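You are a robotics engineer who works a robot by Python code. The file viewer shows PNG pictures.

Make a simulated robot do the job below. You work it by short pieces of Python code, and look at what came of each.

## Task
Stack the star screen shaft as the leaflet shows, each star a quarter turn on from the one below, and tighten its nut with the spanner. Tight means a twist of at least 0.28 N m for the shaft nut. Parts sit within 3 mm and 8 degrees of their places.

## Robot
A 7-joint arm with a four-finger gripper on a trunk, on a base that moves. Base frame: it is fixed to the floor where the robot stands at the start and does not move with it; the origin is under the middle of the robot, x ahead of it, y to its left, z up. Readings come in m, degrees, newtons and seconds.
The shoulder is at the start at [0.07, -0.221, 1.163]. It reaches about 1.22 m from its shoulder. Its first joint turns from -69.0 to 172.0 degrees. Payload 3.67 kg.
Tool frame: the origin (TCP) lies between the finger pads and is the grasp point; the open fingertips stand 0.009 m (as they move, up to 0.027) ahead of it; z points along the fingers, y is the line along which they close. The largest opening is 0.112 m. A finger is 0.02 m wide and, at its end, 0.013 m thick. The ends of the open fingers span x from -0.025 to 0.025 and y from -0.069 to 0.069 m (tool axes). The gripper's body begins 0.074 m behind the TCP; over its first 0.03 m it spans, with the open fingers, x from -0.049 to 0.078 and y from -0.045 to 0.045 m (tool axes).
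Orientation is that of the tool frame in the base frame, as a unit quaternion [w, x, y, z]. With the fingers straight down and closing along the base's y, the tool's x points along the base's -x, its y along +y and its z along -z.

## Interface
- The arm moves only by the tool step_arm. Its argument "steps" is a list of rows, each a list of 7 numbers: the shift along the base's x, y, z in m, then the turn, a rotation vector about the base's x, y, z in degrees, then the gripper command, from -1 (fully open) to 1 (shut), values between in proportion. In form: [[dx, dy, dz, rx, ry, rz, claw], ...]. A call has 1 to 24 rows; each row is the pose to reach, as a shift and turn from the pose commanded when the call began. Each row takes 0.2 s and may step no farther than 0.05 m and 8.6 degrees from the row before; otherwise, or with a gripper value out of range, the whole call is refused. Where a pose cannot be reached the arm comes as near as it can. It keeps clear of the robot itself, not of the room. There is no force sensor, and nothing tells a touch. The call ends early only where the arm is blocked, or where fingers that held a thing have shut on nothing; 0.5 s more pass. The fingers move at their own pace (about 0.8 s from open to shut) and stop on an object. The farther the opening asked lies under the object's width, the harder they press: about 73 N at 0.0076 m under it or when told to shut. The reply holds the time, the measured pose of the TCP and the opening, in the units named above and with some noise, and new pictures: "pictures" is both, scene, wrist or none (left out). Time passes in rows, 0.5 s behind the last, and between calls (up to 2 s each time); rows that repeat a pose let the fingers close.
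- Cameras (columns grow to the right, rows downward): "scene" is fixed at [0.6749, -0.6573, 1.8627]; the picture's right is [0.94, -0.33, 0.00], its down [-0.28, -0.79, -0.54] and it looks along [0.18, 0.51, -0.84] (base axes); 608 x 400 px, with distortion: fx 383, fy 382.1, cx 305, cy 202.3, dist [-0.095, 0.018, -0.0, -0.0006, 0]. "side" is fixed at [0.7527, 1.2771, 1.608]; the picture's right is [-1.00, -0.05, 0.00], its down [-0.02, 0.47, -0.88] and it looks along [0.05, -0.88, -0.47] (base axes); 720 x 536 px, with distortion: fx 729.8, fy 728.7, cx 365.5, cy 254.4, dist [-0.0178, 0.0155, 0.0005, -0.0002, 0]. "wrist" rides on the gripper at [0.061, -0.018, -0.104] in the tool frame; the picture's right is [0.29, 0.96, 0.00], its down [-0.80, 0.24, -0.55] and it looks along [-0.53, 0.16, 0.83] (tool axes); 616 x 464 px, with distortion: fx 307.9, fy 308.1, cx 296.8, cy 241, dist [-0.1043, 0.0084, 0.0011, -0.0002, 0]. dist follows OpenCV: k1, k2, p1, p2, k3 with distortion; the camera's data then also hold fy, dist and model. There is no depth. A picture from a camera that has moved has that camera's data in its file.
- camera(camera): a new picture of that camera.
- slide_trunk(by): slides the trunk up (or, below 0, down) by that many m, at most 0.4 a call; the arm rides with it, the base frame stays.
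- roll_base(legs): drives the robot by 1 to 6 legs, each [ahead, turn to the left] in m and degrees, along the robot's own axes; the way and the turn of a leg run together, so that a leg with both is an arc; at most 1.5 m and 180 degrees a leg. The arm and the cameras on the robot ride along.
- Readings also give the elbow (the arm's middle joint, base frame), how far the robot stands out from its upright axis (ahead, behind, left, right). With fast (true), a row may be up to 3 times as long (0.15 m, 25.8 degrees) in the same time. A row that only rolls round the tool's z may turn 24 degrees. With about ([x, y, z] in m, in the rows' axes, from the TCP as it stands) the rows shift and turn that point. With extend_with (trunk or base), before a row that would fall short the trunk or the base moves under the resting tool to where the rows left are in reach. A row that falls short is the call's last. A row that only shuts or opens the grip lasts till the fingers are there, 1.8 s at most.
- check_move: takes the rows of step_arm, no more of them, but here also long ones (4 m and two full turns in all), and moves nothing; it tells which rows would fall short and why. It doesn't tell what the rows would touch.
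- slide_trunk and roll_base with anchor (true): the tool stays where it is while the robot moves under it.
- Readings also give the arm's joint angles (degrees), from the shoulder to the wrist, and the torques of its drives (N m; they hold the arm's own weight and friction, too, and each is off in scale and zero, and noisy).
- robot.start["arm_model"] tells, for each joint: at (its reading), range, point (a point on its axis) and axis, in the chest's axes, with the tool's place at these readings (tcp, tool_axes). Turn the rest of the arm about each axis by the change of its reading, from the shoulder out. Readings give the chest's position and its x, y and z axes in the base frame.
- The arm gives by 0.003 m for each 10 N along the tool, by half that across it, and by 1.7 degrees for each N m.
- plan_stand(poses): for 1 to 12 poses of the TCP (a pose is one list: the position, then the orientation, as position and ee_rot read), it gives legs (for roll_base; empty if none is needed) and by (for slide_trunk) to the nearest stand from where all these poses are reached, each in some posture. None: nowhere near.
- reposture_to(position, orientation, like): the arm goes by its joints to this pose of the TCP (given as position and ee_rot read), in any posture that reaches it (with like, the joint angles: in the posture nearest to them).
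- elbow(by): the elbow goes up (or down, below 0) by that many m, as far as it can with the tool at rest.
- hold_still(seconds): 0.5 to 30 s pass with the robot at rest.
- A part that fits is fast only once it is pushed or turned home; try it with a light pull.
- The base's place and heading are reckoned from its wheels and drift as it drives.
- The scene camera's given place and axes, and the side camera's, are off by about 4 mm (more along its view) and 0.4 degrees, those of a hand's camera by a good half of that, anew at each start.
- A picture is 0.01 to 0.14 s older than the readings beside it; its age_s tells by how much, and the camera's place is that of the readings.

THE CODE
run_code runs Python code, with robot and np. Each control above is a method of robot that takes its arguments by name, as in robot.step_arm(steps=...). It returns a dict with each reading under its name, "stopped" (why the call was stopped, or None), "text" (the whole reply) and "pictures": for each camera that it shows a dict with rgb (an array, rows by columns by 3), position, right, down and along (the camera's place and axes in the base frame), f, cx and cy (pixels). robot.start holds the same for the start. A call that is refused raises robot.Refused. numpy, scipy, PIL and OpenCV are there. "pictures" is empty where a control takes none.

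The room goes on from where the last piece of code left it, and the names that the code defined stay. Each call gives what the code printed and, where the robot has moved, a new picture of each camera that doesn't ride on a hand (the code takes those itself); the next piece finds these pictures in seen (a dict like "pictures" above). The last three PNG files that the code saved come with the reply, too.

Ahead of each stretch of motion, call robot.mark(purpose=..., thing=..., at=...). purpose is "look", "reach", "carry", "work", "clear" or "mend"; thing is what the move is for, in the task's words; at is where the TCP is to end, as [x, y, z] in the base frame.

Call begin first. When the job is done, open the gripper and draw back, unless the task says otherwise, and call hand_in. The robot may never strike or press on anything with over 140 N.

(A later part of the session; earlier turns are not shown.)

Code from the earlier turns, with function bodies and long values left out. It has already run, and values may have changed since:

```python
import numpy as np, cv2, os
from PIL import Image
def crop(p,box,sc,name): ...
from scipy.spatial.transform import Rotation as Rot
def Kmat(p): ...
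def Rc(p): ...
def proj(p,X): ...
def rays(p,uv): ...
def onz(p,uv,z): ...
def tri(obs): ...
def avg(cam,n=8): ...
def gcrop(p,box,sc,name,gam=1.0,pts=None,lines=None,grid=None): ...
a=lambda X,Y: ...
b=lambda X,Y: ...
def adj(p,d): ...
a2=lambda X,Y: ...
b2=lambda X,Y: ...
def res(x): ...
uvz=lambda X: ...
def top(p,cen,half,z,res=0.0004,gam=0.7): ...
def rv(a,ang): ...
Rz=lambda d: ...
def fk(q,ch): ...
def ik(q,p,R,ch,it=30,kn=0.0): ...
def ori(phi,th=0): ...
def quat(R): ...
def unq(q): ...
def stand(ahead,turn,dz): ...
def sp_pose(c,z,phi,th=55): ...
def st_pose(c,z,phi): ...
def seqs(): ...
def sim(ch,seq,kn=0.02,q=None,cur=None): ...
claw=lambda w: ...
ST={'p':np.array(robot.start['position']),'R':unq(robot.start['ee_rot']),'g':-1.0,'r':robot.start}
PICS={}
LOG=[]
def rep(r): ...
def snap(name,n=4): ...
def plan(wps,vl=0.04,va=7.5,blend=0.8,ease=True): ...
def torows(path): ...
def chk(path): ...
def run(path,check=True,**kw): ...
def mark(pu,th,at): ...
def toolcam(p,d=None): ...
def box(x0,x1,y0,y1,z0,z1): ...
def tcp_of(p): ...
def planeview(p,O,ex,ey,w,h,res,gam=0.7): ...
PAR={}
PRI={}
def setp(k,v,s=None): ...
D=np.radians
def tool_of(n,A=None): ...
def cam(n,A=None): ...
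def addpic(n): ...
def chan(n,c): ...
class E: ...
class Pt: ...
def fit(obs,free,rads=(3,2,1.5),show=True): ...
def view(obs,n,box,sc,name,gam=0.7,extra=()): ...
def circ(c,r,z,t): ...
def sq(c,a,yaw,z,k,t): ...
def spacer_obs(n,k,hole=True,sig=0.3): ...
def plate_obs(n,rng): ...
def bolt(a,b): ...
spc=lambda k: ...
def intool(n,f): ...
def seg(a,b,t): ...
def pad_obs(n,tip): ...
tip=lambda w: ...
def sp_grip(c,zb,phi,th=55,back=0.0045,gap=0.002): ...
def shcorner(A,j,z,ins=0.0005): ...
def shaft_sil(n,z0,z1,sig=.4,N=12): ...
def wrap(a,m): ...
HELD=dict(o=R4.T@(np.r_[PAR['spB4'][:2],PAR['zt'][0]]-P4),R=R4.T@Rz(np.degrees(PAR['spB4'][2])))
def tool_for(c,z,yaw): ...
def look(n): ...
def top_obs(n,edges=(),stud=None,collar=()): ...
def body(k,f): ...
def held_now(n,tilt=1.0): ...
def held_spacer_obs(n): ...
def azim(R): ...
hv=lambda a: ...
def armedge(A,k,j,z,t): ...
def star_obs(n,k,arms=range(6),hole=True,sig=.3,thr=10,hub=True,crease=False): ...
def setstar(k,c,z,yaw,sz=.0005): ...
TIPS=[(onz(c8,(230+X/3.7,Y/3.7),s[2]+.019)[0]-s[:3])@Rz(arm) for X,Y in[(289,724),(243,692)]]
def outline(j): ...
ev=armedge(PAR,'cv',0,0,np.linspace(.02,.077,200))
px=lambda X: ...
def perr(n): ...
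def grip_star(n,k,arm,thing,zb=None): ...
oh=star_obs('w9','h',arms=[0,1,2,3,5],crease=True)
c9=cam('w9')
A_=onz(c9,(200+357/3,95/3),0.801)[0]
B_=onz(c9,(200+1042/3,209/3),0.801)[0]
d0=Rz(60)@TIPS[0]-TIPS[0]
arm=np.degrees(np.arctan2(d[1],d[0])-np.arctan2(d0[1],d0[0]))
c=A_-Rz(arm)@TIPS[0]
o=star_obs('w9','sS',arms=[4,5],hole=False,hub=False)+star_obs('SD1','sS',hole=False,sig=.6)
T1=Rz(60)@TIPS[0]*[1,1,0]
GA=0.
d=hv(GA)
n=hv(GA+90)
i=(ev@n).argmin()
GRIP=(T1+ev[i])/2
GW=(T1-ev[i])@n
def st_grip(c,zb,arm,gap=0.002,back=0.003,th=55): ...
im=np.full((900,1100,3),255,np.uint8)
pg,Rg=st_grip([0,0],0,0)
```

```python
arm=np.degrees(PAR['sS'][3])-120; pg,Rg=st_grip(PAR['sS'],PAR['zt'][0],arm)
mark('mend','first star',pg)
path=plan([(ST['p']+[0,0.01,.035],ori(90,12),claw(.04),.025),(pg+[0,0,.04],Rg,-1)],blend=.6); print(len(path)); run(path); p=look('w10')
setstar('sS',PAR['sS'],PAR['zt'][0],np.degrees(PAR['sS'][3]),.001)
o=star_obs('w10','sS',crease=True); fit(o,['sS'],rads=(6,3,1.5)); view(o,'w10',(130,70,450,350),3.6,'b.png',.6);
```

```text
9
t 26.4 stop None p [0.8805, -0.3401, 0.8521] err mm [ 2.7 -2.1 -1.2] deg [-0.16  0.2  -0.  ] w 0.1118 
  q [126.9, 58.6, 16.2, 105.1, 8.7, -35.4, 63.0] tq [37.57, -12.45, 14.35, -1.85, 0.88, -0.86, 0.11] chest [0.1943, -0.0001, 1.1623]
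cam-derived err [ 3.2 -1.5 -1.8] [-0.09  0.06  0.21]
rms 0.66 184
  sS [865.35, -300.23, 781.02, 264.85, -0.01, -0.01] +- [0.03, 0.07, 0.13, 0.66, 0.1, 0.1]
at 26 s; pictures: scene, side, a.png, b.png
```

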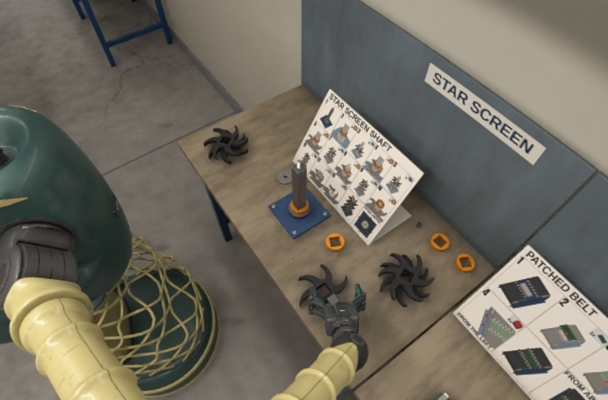

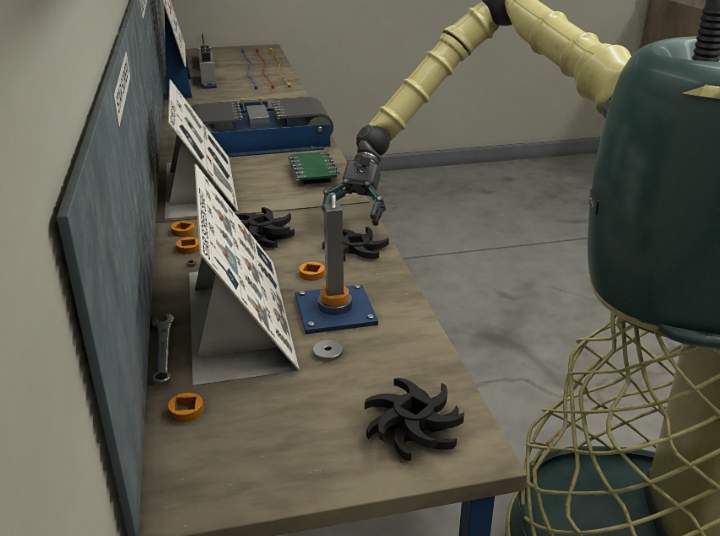

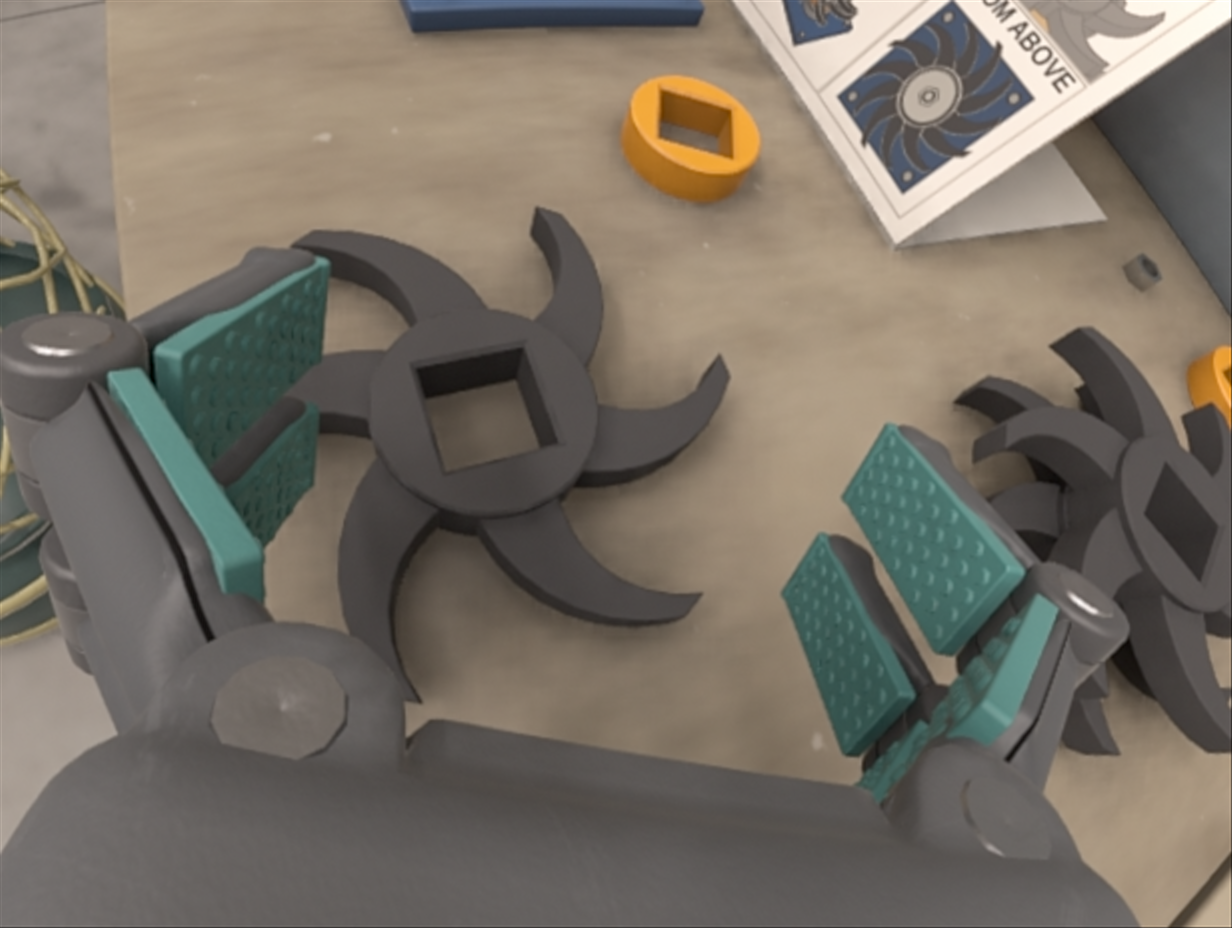

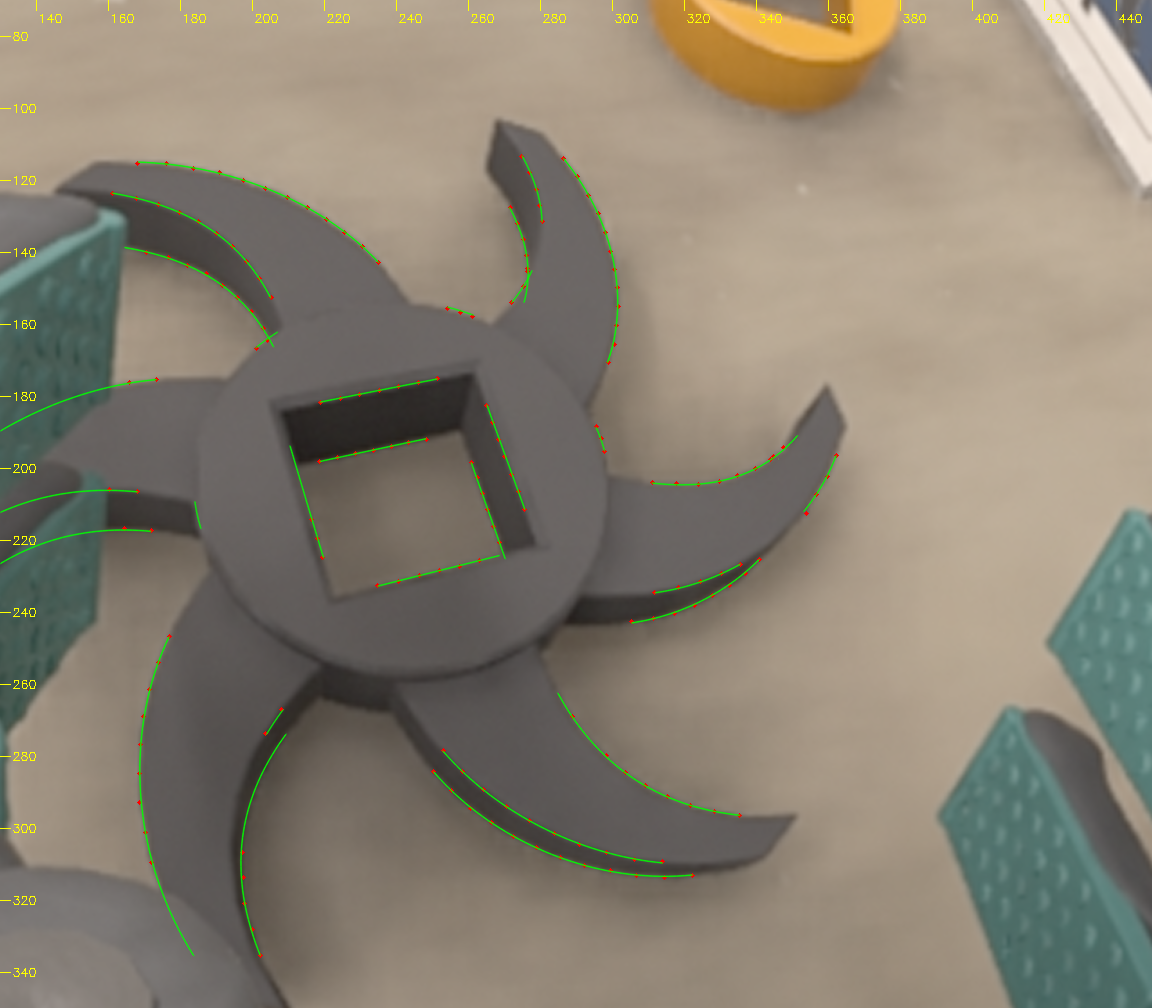

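```python
def grip_star(n,k,arm,thing,zb=None,pu='reach'):
    s=PAR[k]; arm=arm+wrap(np.degrees(s[3])-arm,60); e,Re=perr(n)
    pg,Rg=st_grip(s,s[2] if zb is None else zb,arm); mark(pu,thing,pg); pg=pg-e; Rg=Re.T@Rg; g=ST['g']
    run(plan([(pg+[0,0,.022],Rg,g,.02),(pg,Rg,g,.013)],blend=.5)+[(pg,Rg,claw(.101)),(pg,Rg,claw(.092))])
grip_star('w10','sS',-104,'first star',0.7813); p=look('w11')
setstar('h',PAR['sS'],PAR['sS'][2],np.degrees(PAR['sS'][3]),.001); PRI['h'][1][4:]=D(1)
oh=star_obs('w11','h',crease=True); fit(oh,['h'],rads=(8,4,2,1.5)); view(oh,'w11',(130,40,450,320),3.6,'b.png',.6);
```

```text
t 28.6 stop None p [0.8755, -0.3406, 0.8148] err mm [ 1.4 -3.7  0.5] deg [ 0.05  0.04 -0.26] w 0.1012 
  q [121.3, 59.7, 19.3, 104.1, 8.7, -34.3, 60.3] tq [37.62, -10.5, 14.47, -1.98, 0.92, -0.53, 0.24] chest [0.1941, -0.0003, 1.1627]
cam-derived err [ 2.7 -0.8  1.1] [ 0.12  0.04 -0.1 ]
rms 0.73 175
  h [864.84, -296.72, 781.75, 265.47, 3.02, 3.83] +- [0.03, 0.07, 0.1, 0.76, 1.01, 1.12]
at 29 s; pictures: scene, side, a.png, b.png
```

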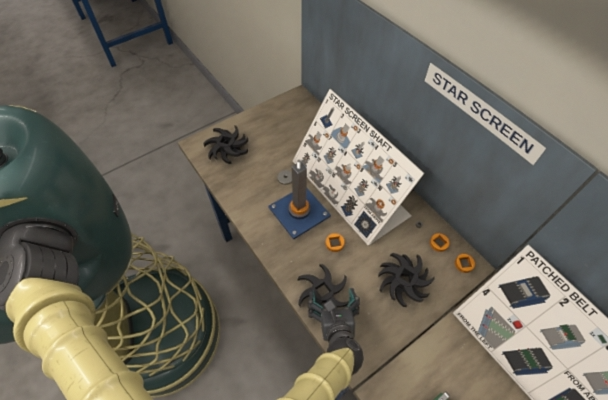

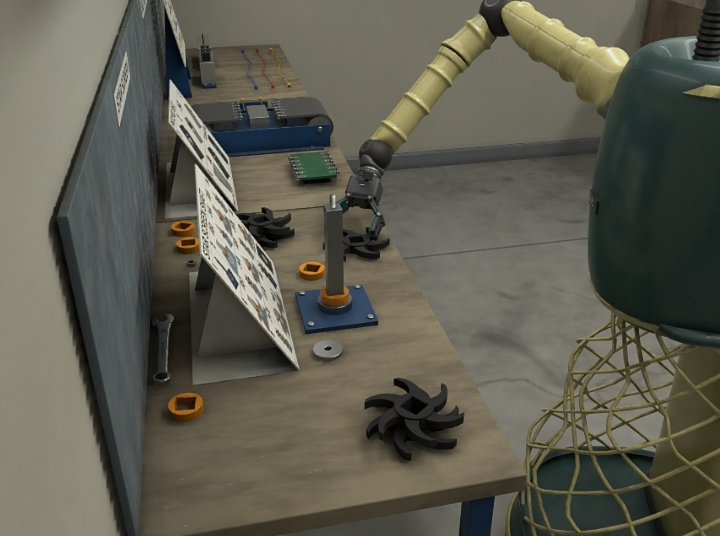

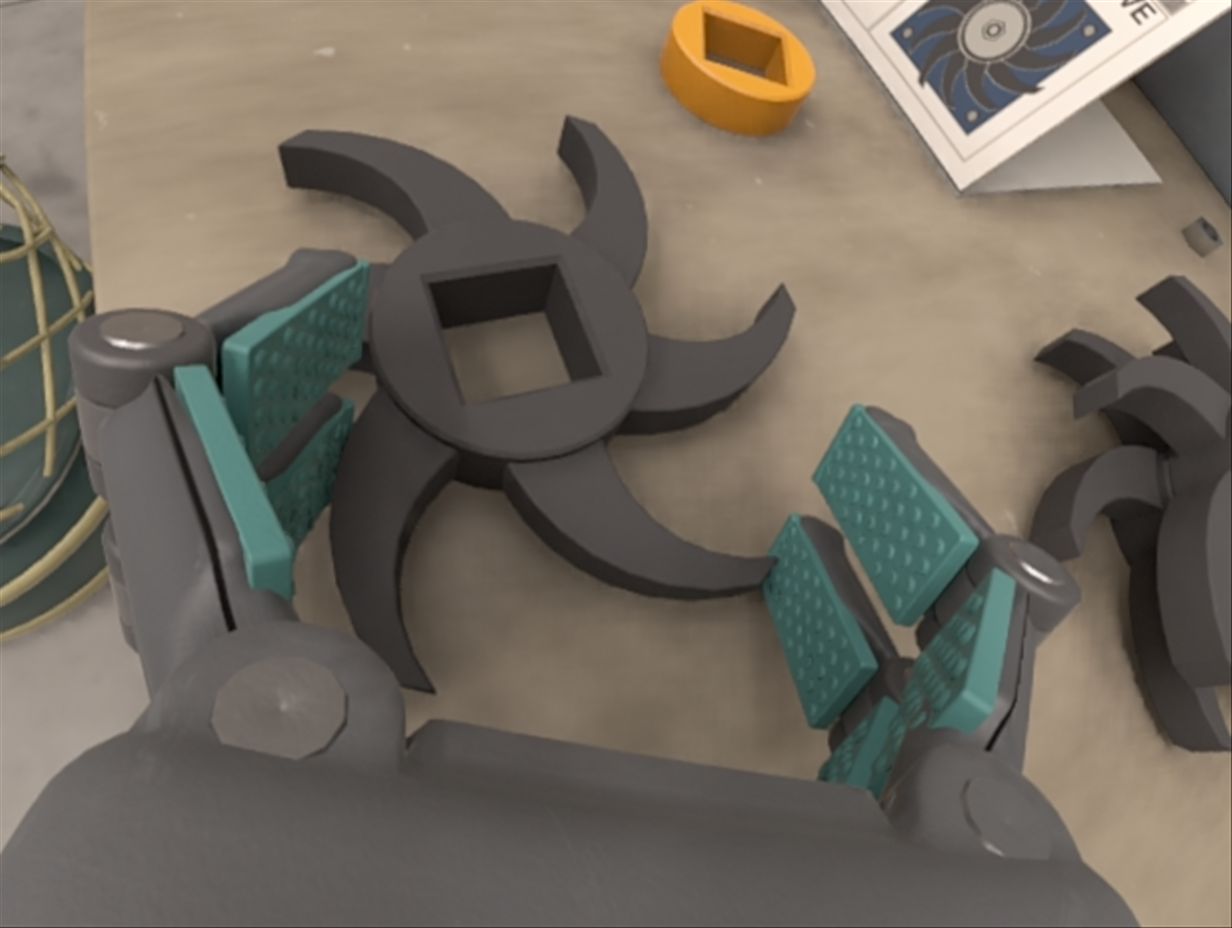

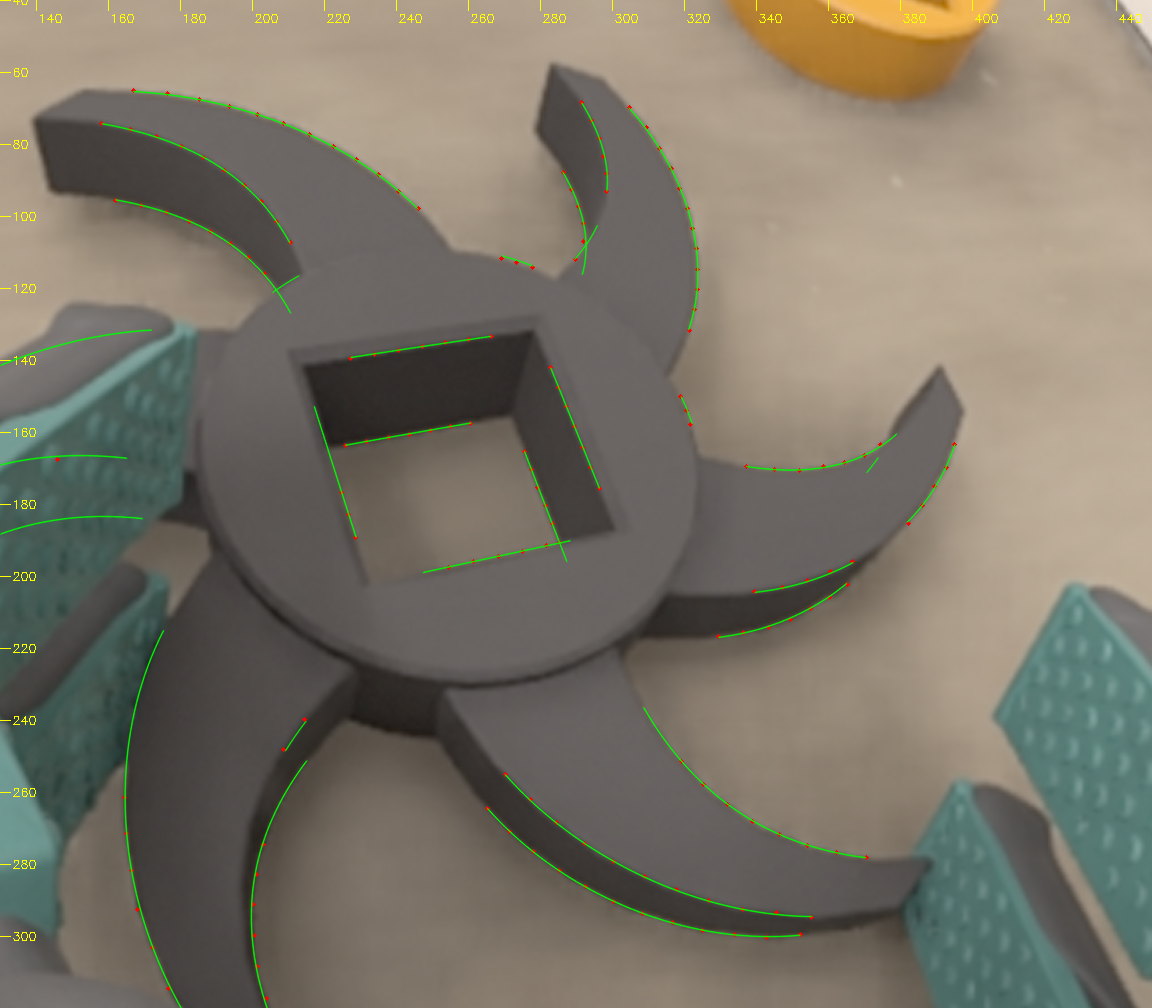

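```python
def hpose(h): return h[:3].copy(),Rot.from_rotvec([h[4],h[5],0]).as_matrix()@Rz(np.degrees(h[3]))
def set_held(n):
    P,R=tool_of(n); o,M=hpose(PAR['h']); HELD.update(o=R.T@(o-P),R=R.T@M)
set_held('w11'); S=PAR['sh'][:2].copy(); sy=np.degrees(PAR['sh'][2]); g=ST['g']
mark('carry','first star',tool_for(S,0.829,sy)[0])
run(plan([(ST['p']+[0,0.004,.04],ST['R'],g,.018)],blend=.5)); p=look('w12')
def fit_held_star(n,hole=True,box=(130,40,450,320)):
    held_now(n,3); PRI['h'][1][2]=.003; print('pred',(PAR['h']*1000).round(1)); oh=star_obs(n,'h',crease=True,hole=hole); fit(oh,['h'],rads=(6,3,2,1.5)); view(oh,n,box,3.6,'b.png',.6); return oh
oh=fit_held_star('w12')
```

```text
t 29.8 stop None p [0.8748, -0.335, 0.8521] err mm [ 0.7 -2.1 -2.2] deg [-0.01  0.12 -0.22] w 0.1012 
  q [127.3, 59.1, 16.2, 106.1, 8.2, -34.7, 63.3] tq [37.32, -11.74, 14.92, -1.52, 0.97, -1.14, 0.14] chest [0.1945, -0.0003, 1.1626]
cam-derived err [ 2.6 -1.7 -2. ] [-0.03  0.04 -0.22]
pred [ 864.8 -293.7  818.6  263.4    0.3    3.9]
rms 0.65 185
  h [864.82, -293.49, 818.42, 262.39, 1.24, 2.33] +- [0.03, 0.06, 0.09, 0.64, 0.94, 1.1]
at 30 s; pictures: scene, side, a.png, b.png
```

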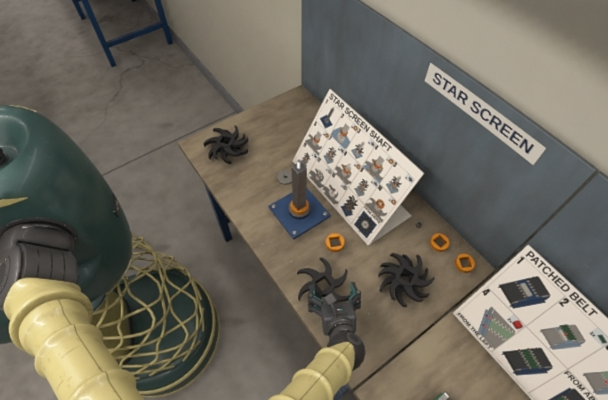

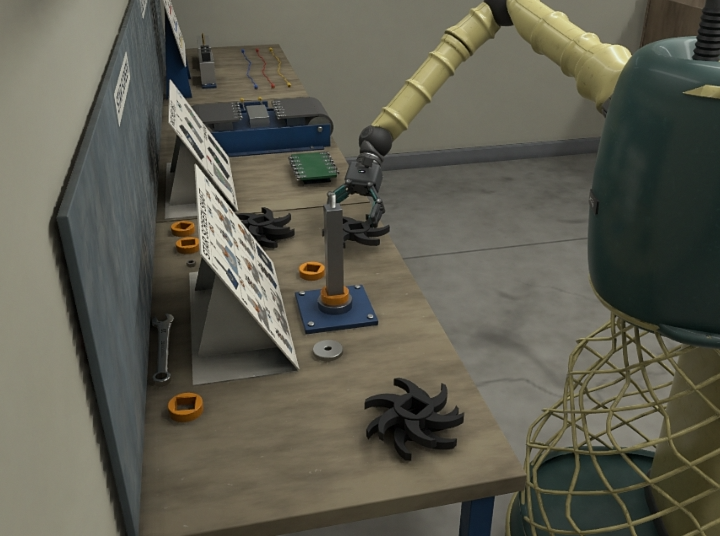

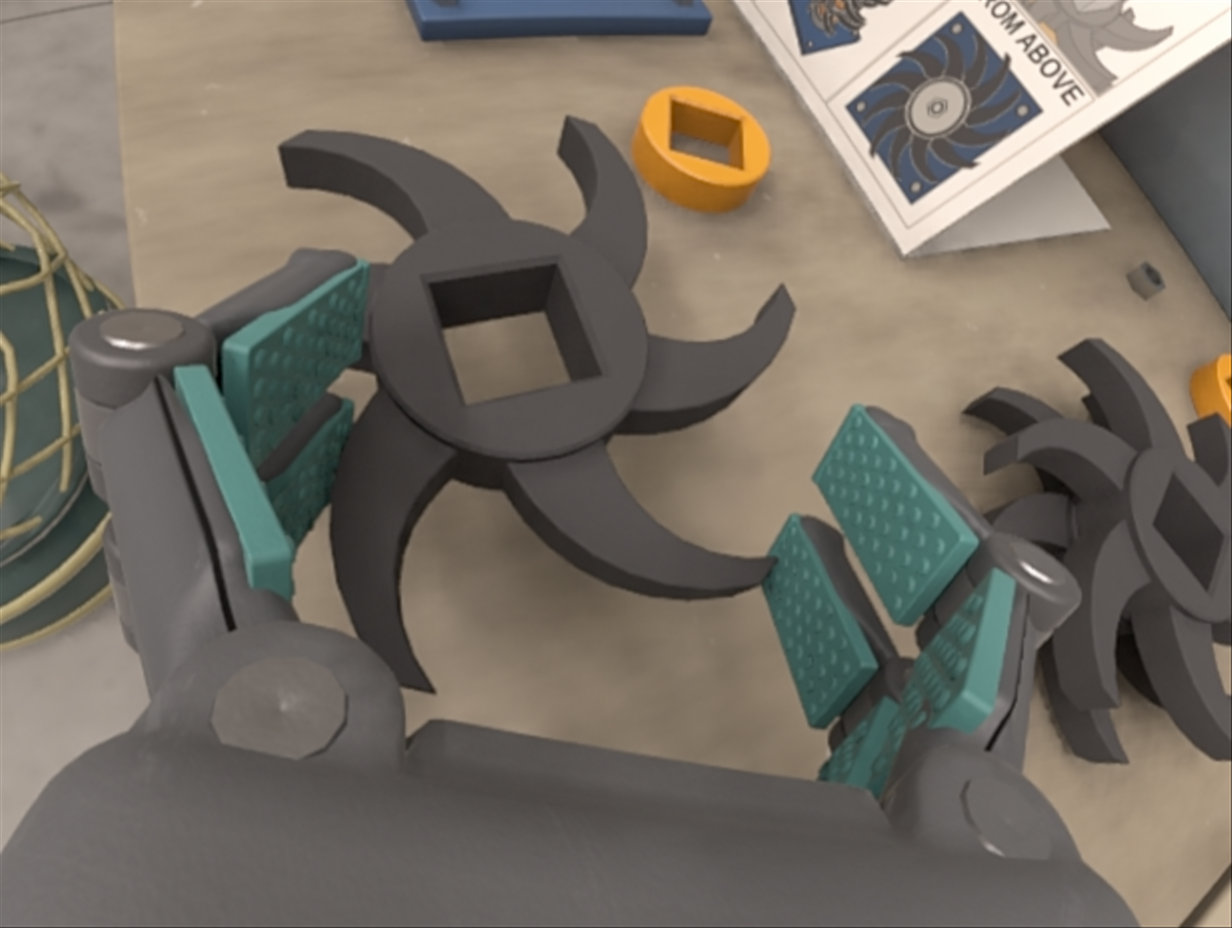

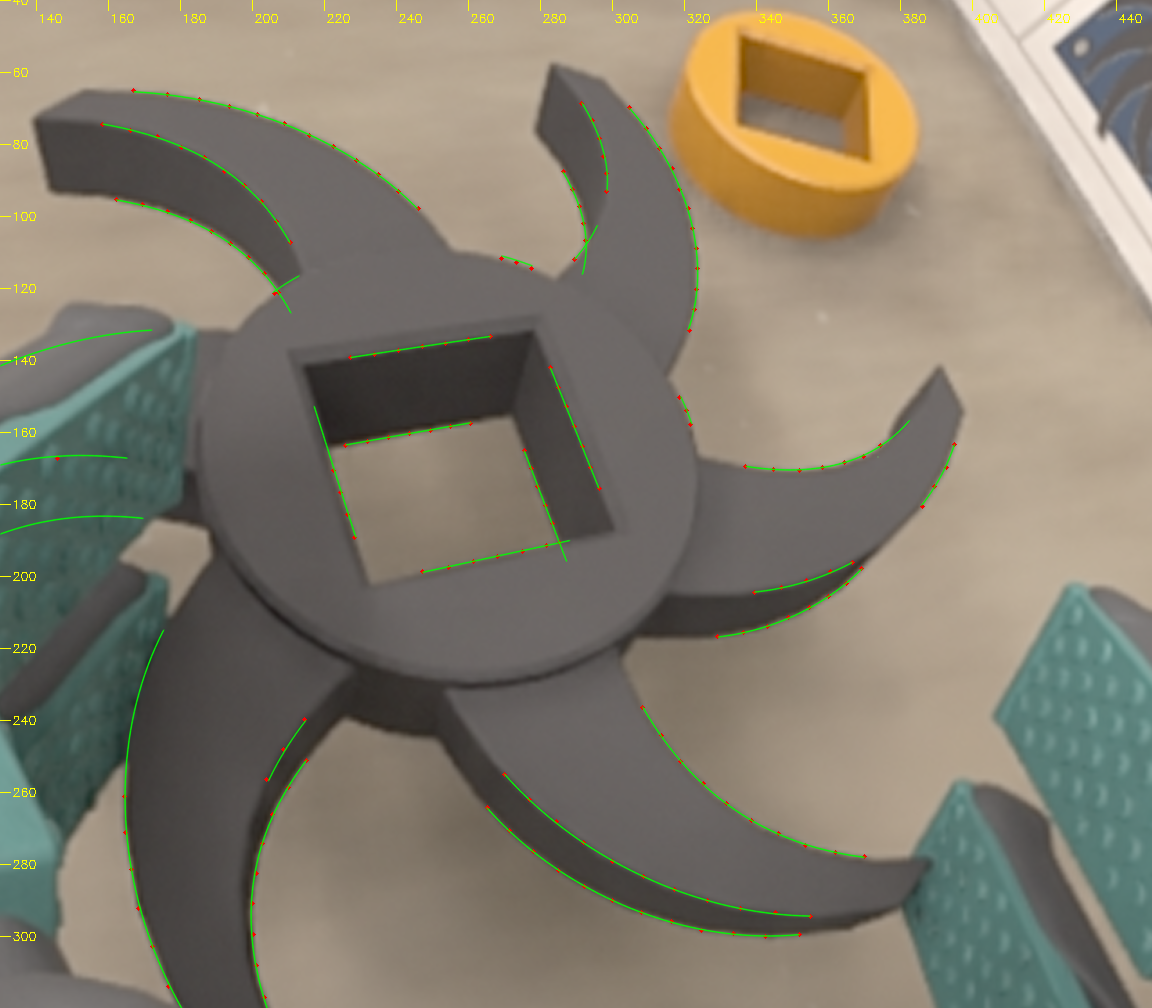

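```python
set_held('w12'); EE=np.array([.002,-.001,-.0005])
def tf(c,z,yaw):
    p,R=tool_for(c,z,yaw); return p-EE,R
path=plan([(*tf([.876,-.16],1.055,sy),g),(*tf(S,1.066,sy),g,.03),(*tf(S,1.026,sy),g,.015)]); print(len(path)); run(path); p=look('w13')
oh=fit_held_star('w13',False)
def shaft_lines():
    A=PAR; t=np.linspace(0,6.3,40); z=A['zt'][0]
    return [circ(A['sh'],.005,z+A['shd'][4],t)]+[sq(A['sh'],A['shd'][0],A['sh'][2],z+A['shd'][1]-.0006,j,np.linspace(-1,1,3)) for j in range(4)]+[sq(A['sh'],A['plate'][0],A['sh'][2],z+A['plate'][1],j,np.linspace(-1,1,9)) for j in range(4)]
view([],'w13',(140,100,360,370),4,'c.png',.6,extra=shaft_lines());
```

```text
16
t 33.4 stop None p [0.9006, -0.0566, 1.0577] err mm [ 1.3 -3.9 -2.8] deg [0.07 0.05 0.04] w 0.1012 
  q [136.5, 37.3, 31.0, 115.9, 20.3, -20.4, 81.2] tq [42.58, -5.84, 14.55, -6.91, 0.68, -0.38, 0.18] chest [0.1938, -0.0013, 1.1642]
cam-derived err [ 2.6 -1.8 -2.2] [0.12 0.06 0.2 ]
pred [ 889.2  -13.6 1024.4  286.2    2.1    1.1]
rms 0.82 143
  h [889.1, -13.61, 1024.42, 286.28, 1.58, 2.39] +- [0.03, 0.07, 0.1, 0.74, 1.09, 1.2]
at 33 s; pictures: scene, side, a.png, b.png, c.png
```

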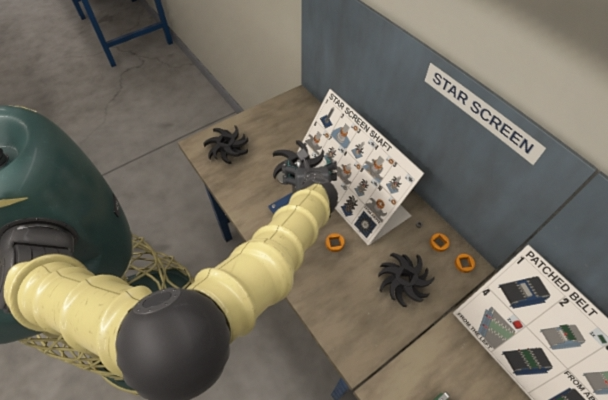

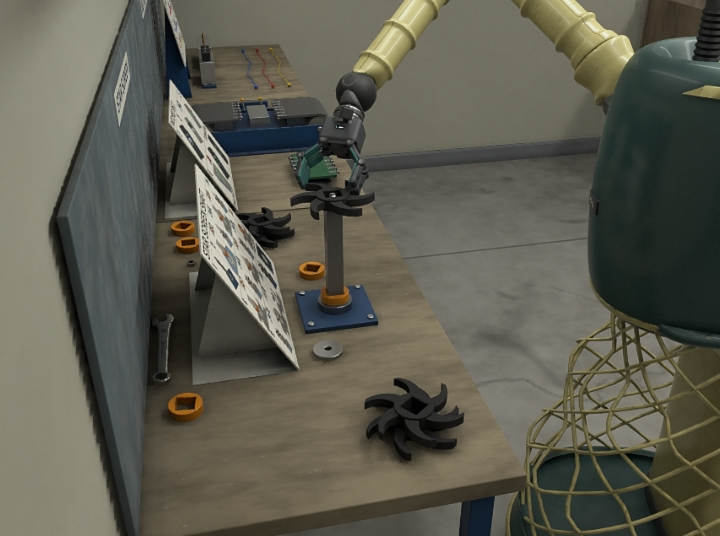

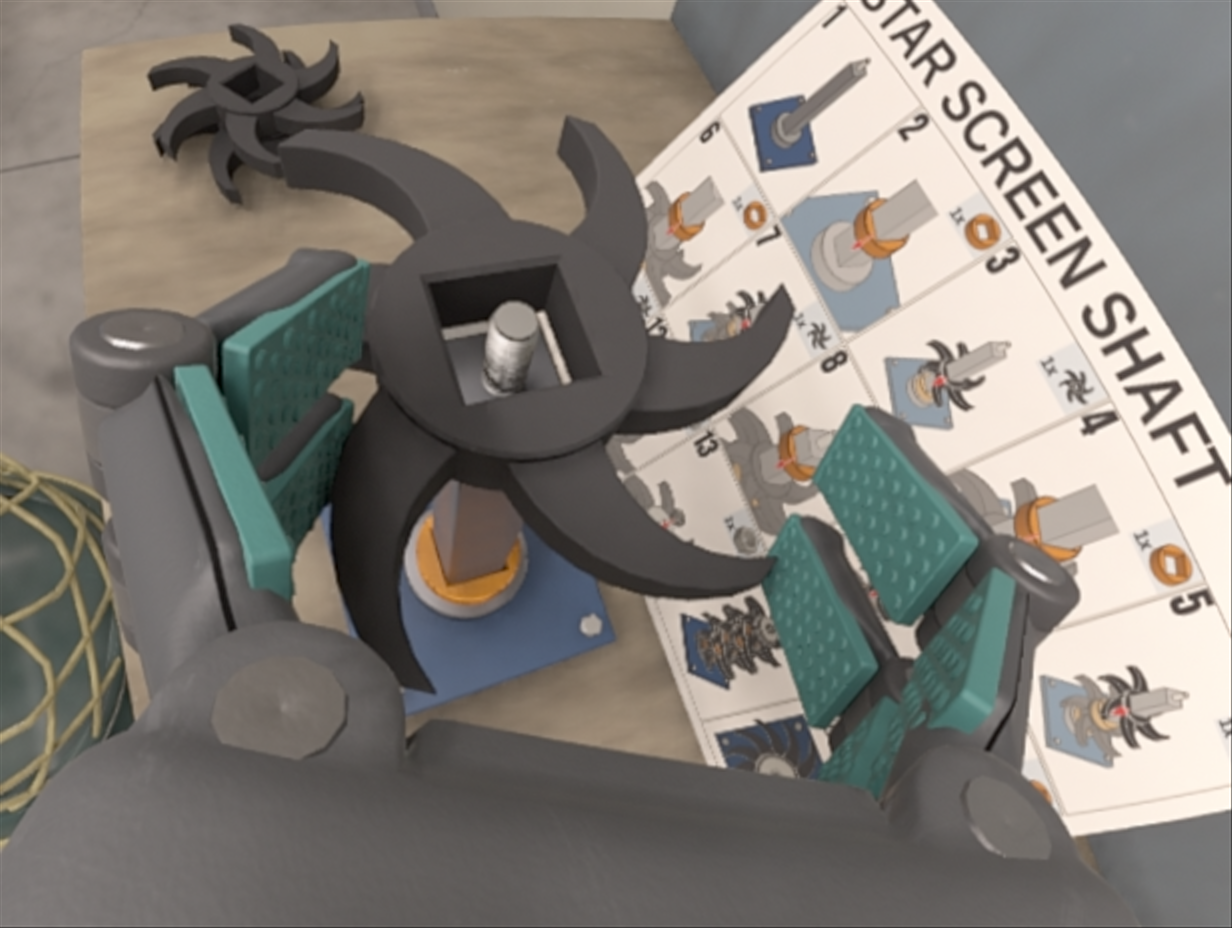

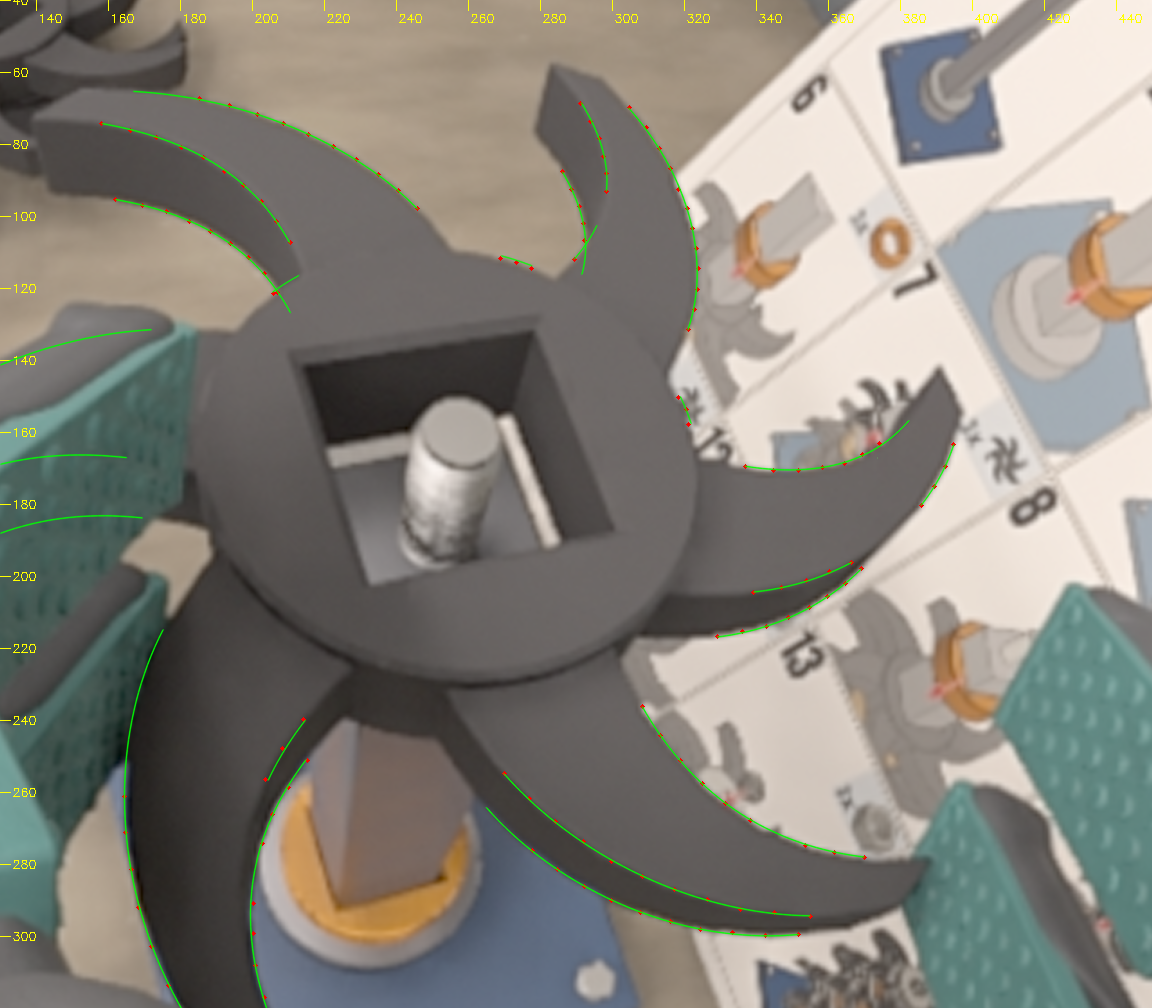

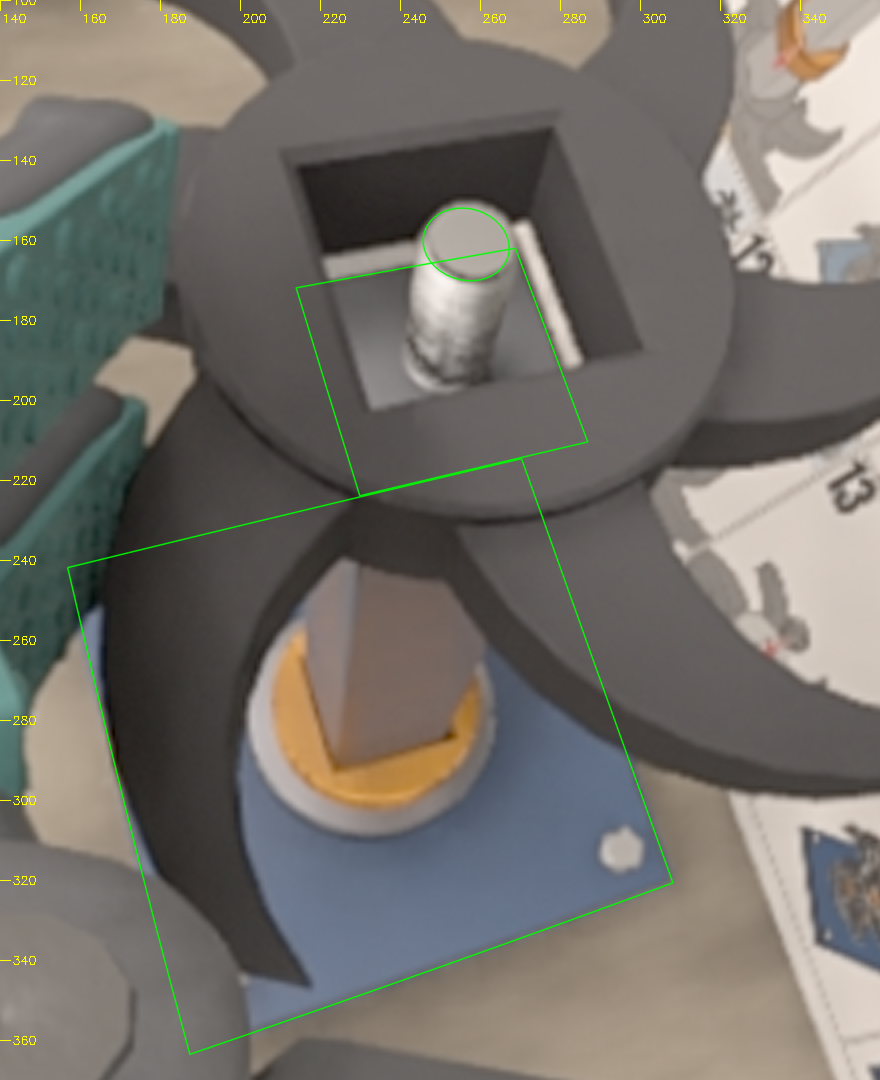

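```python
def lower(n,zseat,dxy=(0,0),use_fit=True,press=0.001):
    P,R=tool_of(n)
    if use_fit:set_held(n)
    o=P+R@HELD['o']; M=R@HELD['R']; y=np.degrees(np.arctan2(M[1,0],M[0,0])); yt=y+wrap(sy-y,90); e,Re=perr(n); g=ST['g']
    def f(z):
        p_,R_=tool_for(S+dxy,z,yt); return p_-e,Re.T@R_
    print('shift',(f(o[2])[0]-ST['p'])*1000,'yaw',y,yt)
    ztop=PAR['zt'][0]+PAR['shd'][1]; w=[(*f(ztop+.002),g,.003)]
    if zseat<ztop-.04: w+=[(*f(ztop-.012),g,.006),(*f(zseat+.012),g,.022)]
    w+=[(*f(zseat-press),g,.007)]
    run(plan(w,blend=.5))
lower('w13',0.829); p=look('w14'); oh=fit_held_star('w14',False)
```

```text
shift [-0.5978  0.7756  0.095 ] yaw 16.4026056383084 16.199226060096763
t 36.3 stop None p [0.8999, -0.0553, 0.8627] err mm [ 1.2 -3.4 -1.4] deg [ 0.16 -0.07  0.01] w 0.1012 
  q [111.6, 41.6, 39.8, 112.7, 18.5, -10.7, 66.4] tq [42.12, -2.97, 14.3, 1.66, 0.1, -0.94, -0.09] chest [0.1938, -0.0015, 1.1642]
cam-derived err [ 0.9 -1.8 -1.1] [ 0.22 -0.13 -0.01]
pred [887.2 -12.7 829.1 279.    1.8  -3.3]
rms 0.84 86
  h [887.3, -12.64, 829.28, 278.69, 5.46, -4.02] +- [0.05, 0.09, 0.14, 0.96, 1.58, 2.03]
at 36 s; pictures: scene, side, a.png, b.png
```

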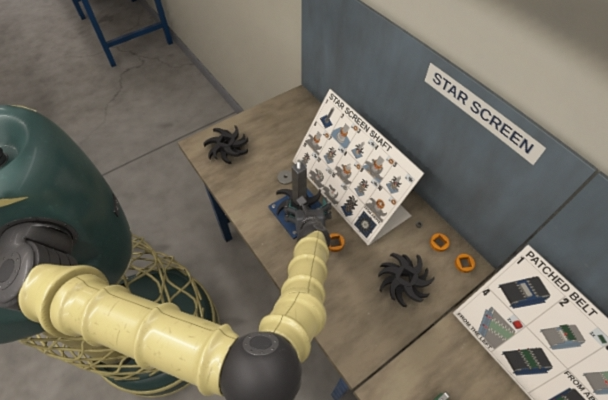

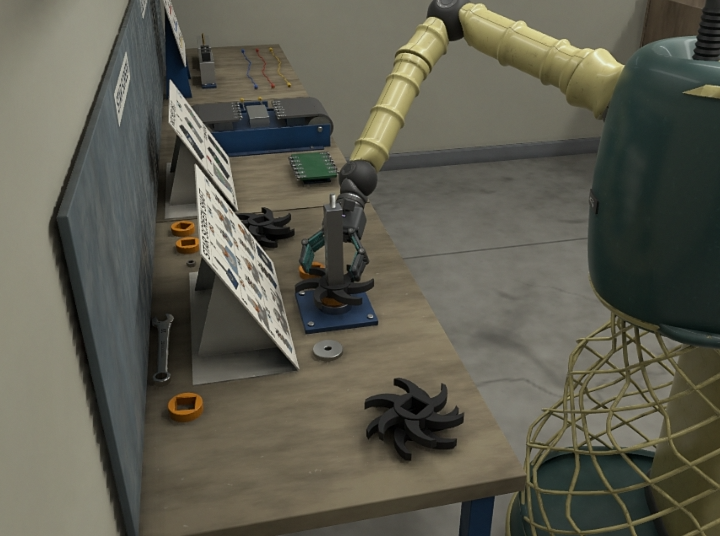

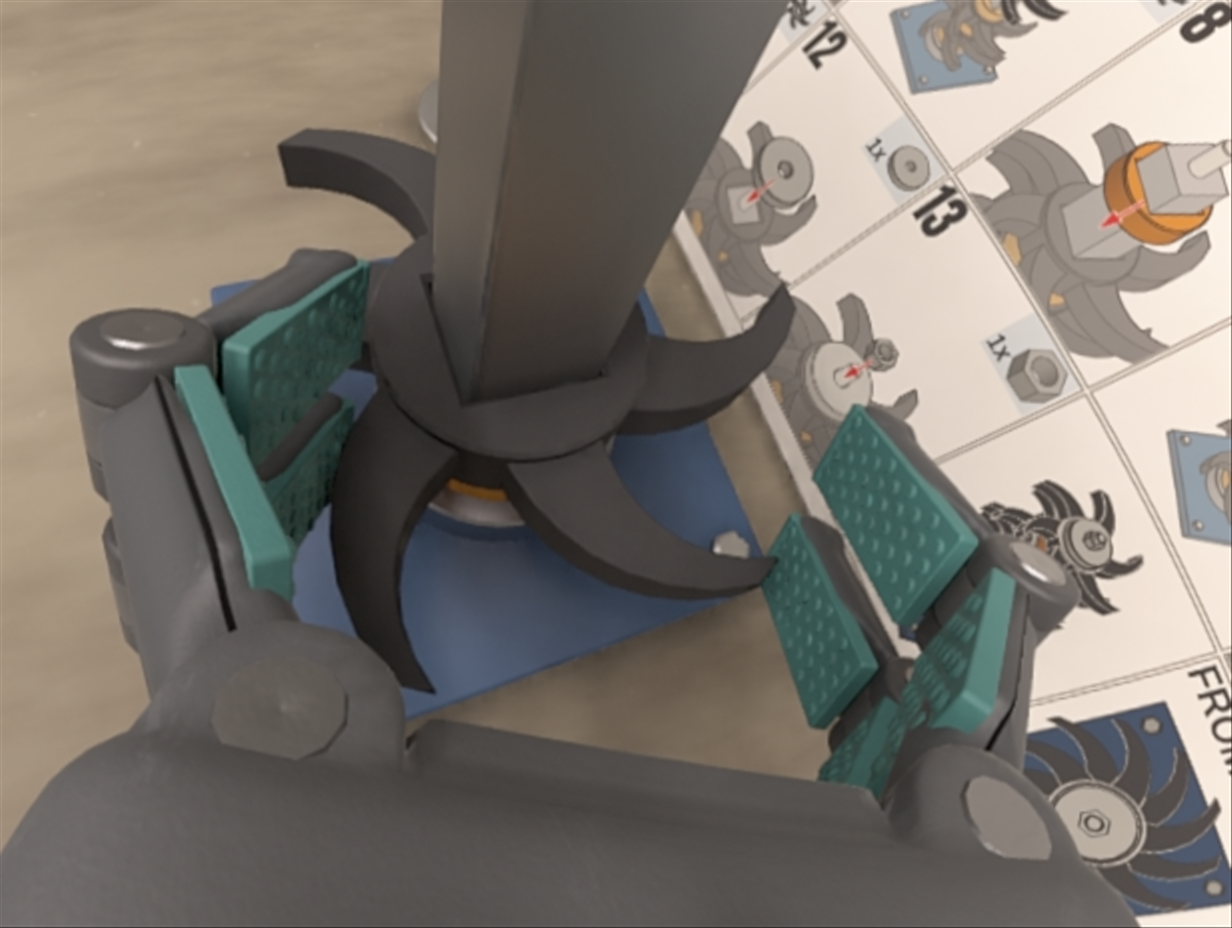

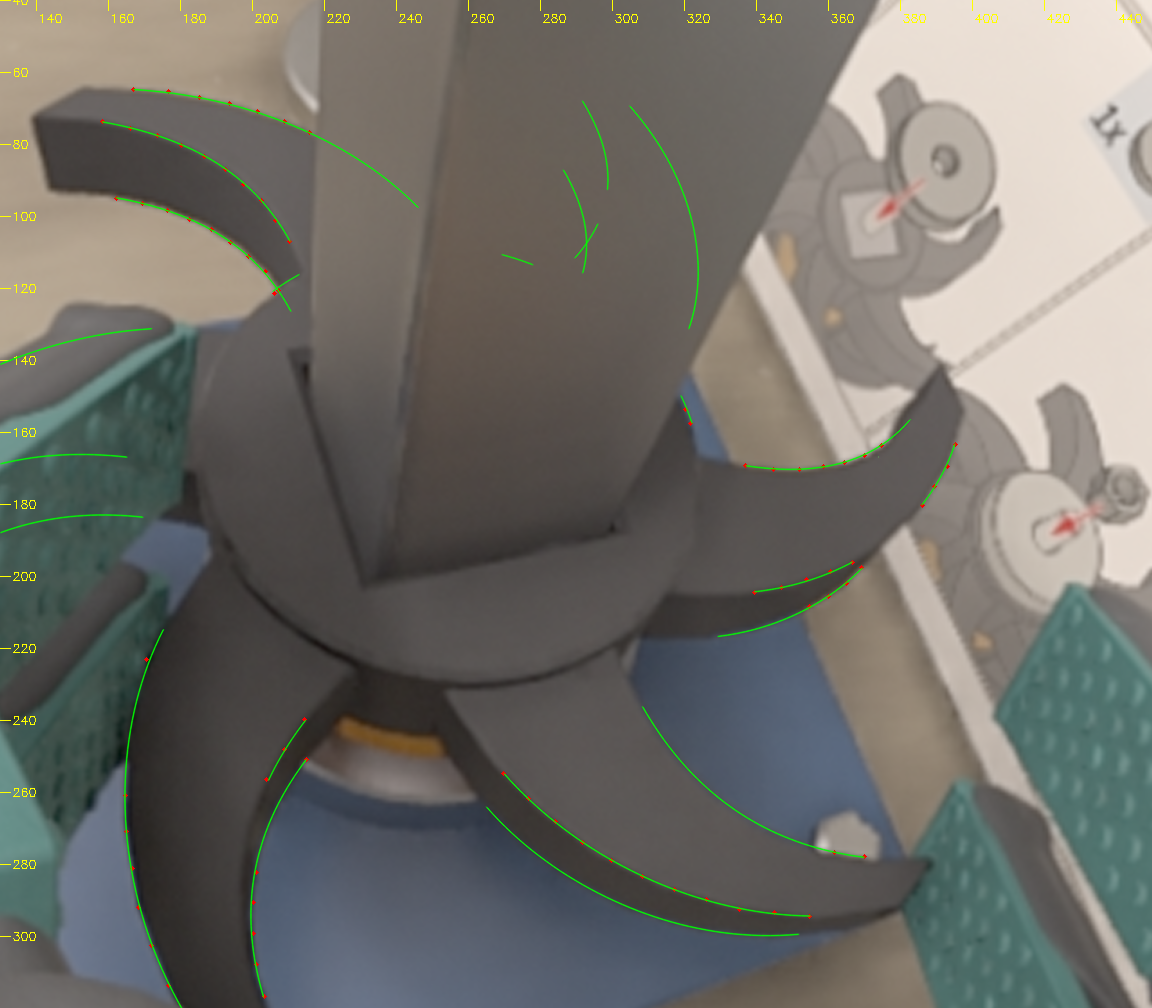

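```python
def release_and_go(thing,wopen,back,up,wps,nxt,at,ncl=4):
    f=azim(ST['R']); p0=ST['p'].copy(); R0=ST['R']; pb=p0-back*hv(f)+[0,0,up]; gs=ST['g']; ST['g']=claw(wopen)
    full=[(p0,R0,claw(wopen))]+plan([(pb,R0,claw(wopen),.028)]+wps); ST['g']=gs
    t=chk(full); print(len(full),t); assert 'every row is in reach' in t
    mark('clear',thing,full[ncl-1][0]); run(full[:ncl],False); mark('reach',nxt,at); run(full[ncl:])
pg,Rg=sp_grip(PAR['spA'],0.7815,50)
release_and_go('first star',.112,.065,.02,[(pg-EE+[0,0,.05],Rg,claw(.078))],'second spacer',pg)
p=look('w15')
def fit_spacer(n,k,rads=(8,4,2,1.5)):
    setp(k,PAR[k],[.02,.02,.3]); o=spacer_obs(n,k); fit(o,[k],rads=rads); u=proj(cam(n),np.r_[PAR[k][:2],.795])[0].astype(int); view(o,n,(u[0]-80,u[1]-80,u[0]+80,u[1]+80),4,'b.png'); print('yaw',np.degrees(PAR[k][2]))
fit_spacer('w15','spA')
```

```text
9 every row is in reach
t 37.8 stop None p [0.8871, -0.1071, 0.8786] err mm [ 0.2 -4.1 -1.3] deg [-0.    0.06  0.19] w 0.1121 
  q [116.7, 46.3, 35.0, 114.9, 13.2, -14.0, 70.0] tq [43.32, -4.23, 15.83, -1.94, 0.08, -0.62, 0.3] chest [0.1944, 0.0003, 1.1621]
t 39.2 stop None p [0.951, -0.1666, 0.8698] err mm [-1.3 -4.5  0.5] deg [-0.23  0.07  0.08] w 0.0778 
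  q [111.6, 52.6, 41.5, 114.9, 19.6, 6.0, 73.6] tq [42.08, -4.19, 16.28, 0.79, -0.15, -0.52, 0.1] chest [0.1944, 0.0004, 1.1621]
cam-derived err [ 1.1 -3.1  0.2] [-0.29  0.04  0.04]
rms 0.93 66
  spA [957.46, -161.89, -178.23] +- [0.04, 0.04, 5.22]
yaw -10.211563661178234
at 39 s; pictures: scene, side, a.png, b.png
```

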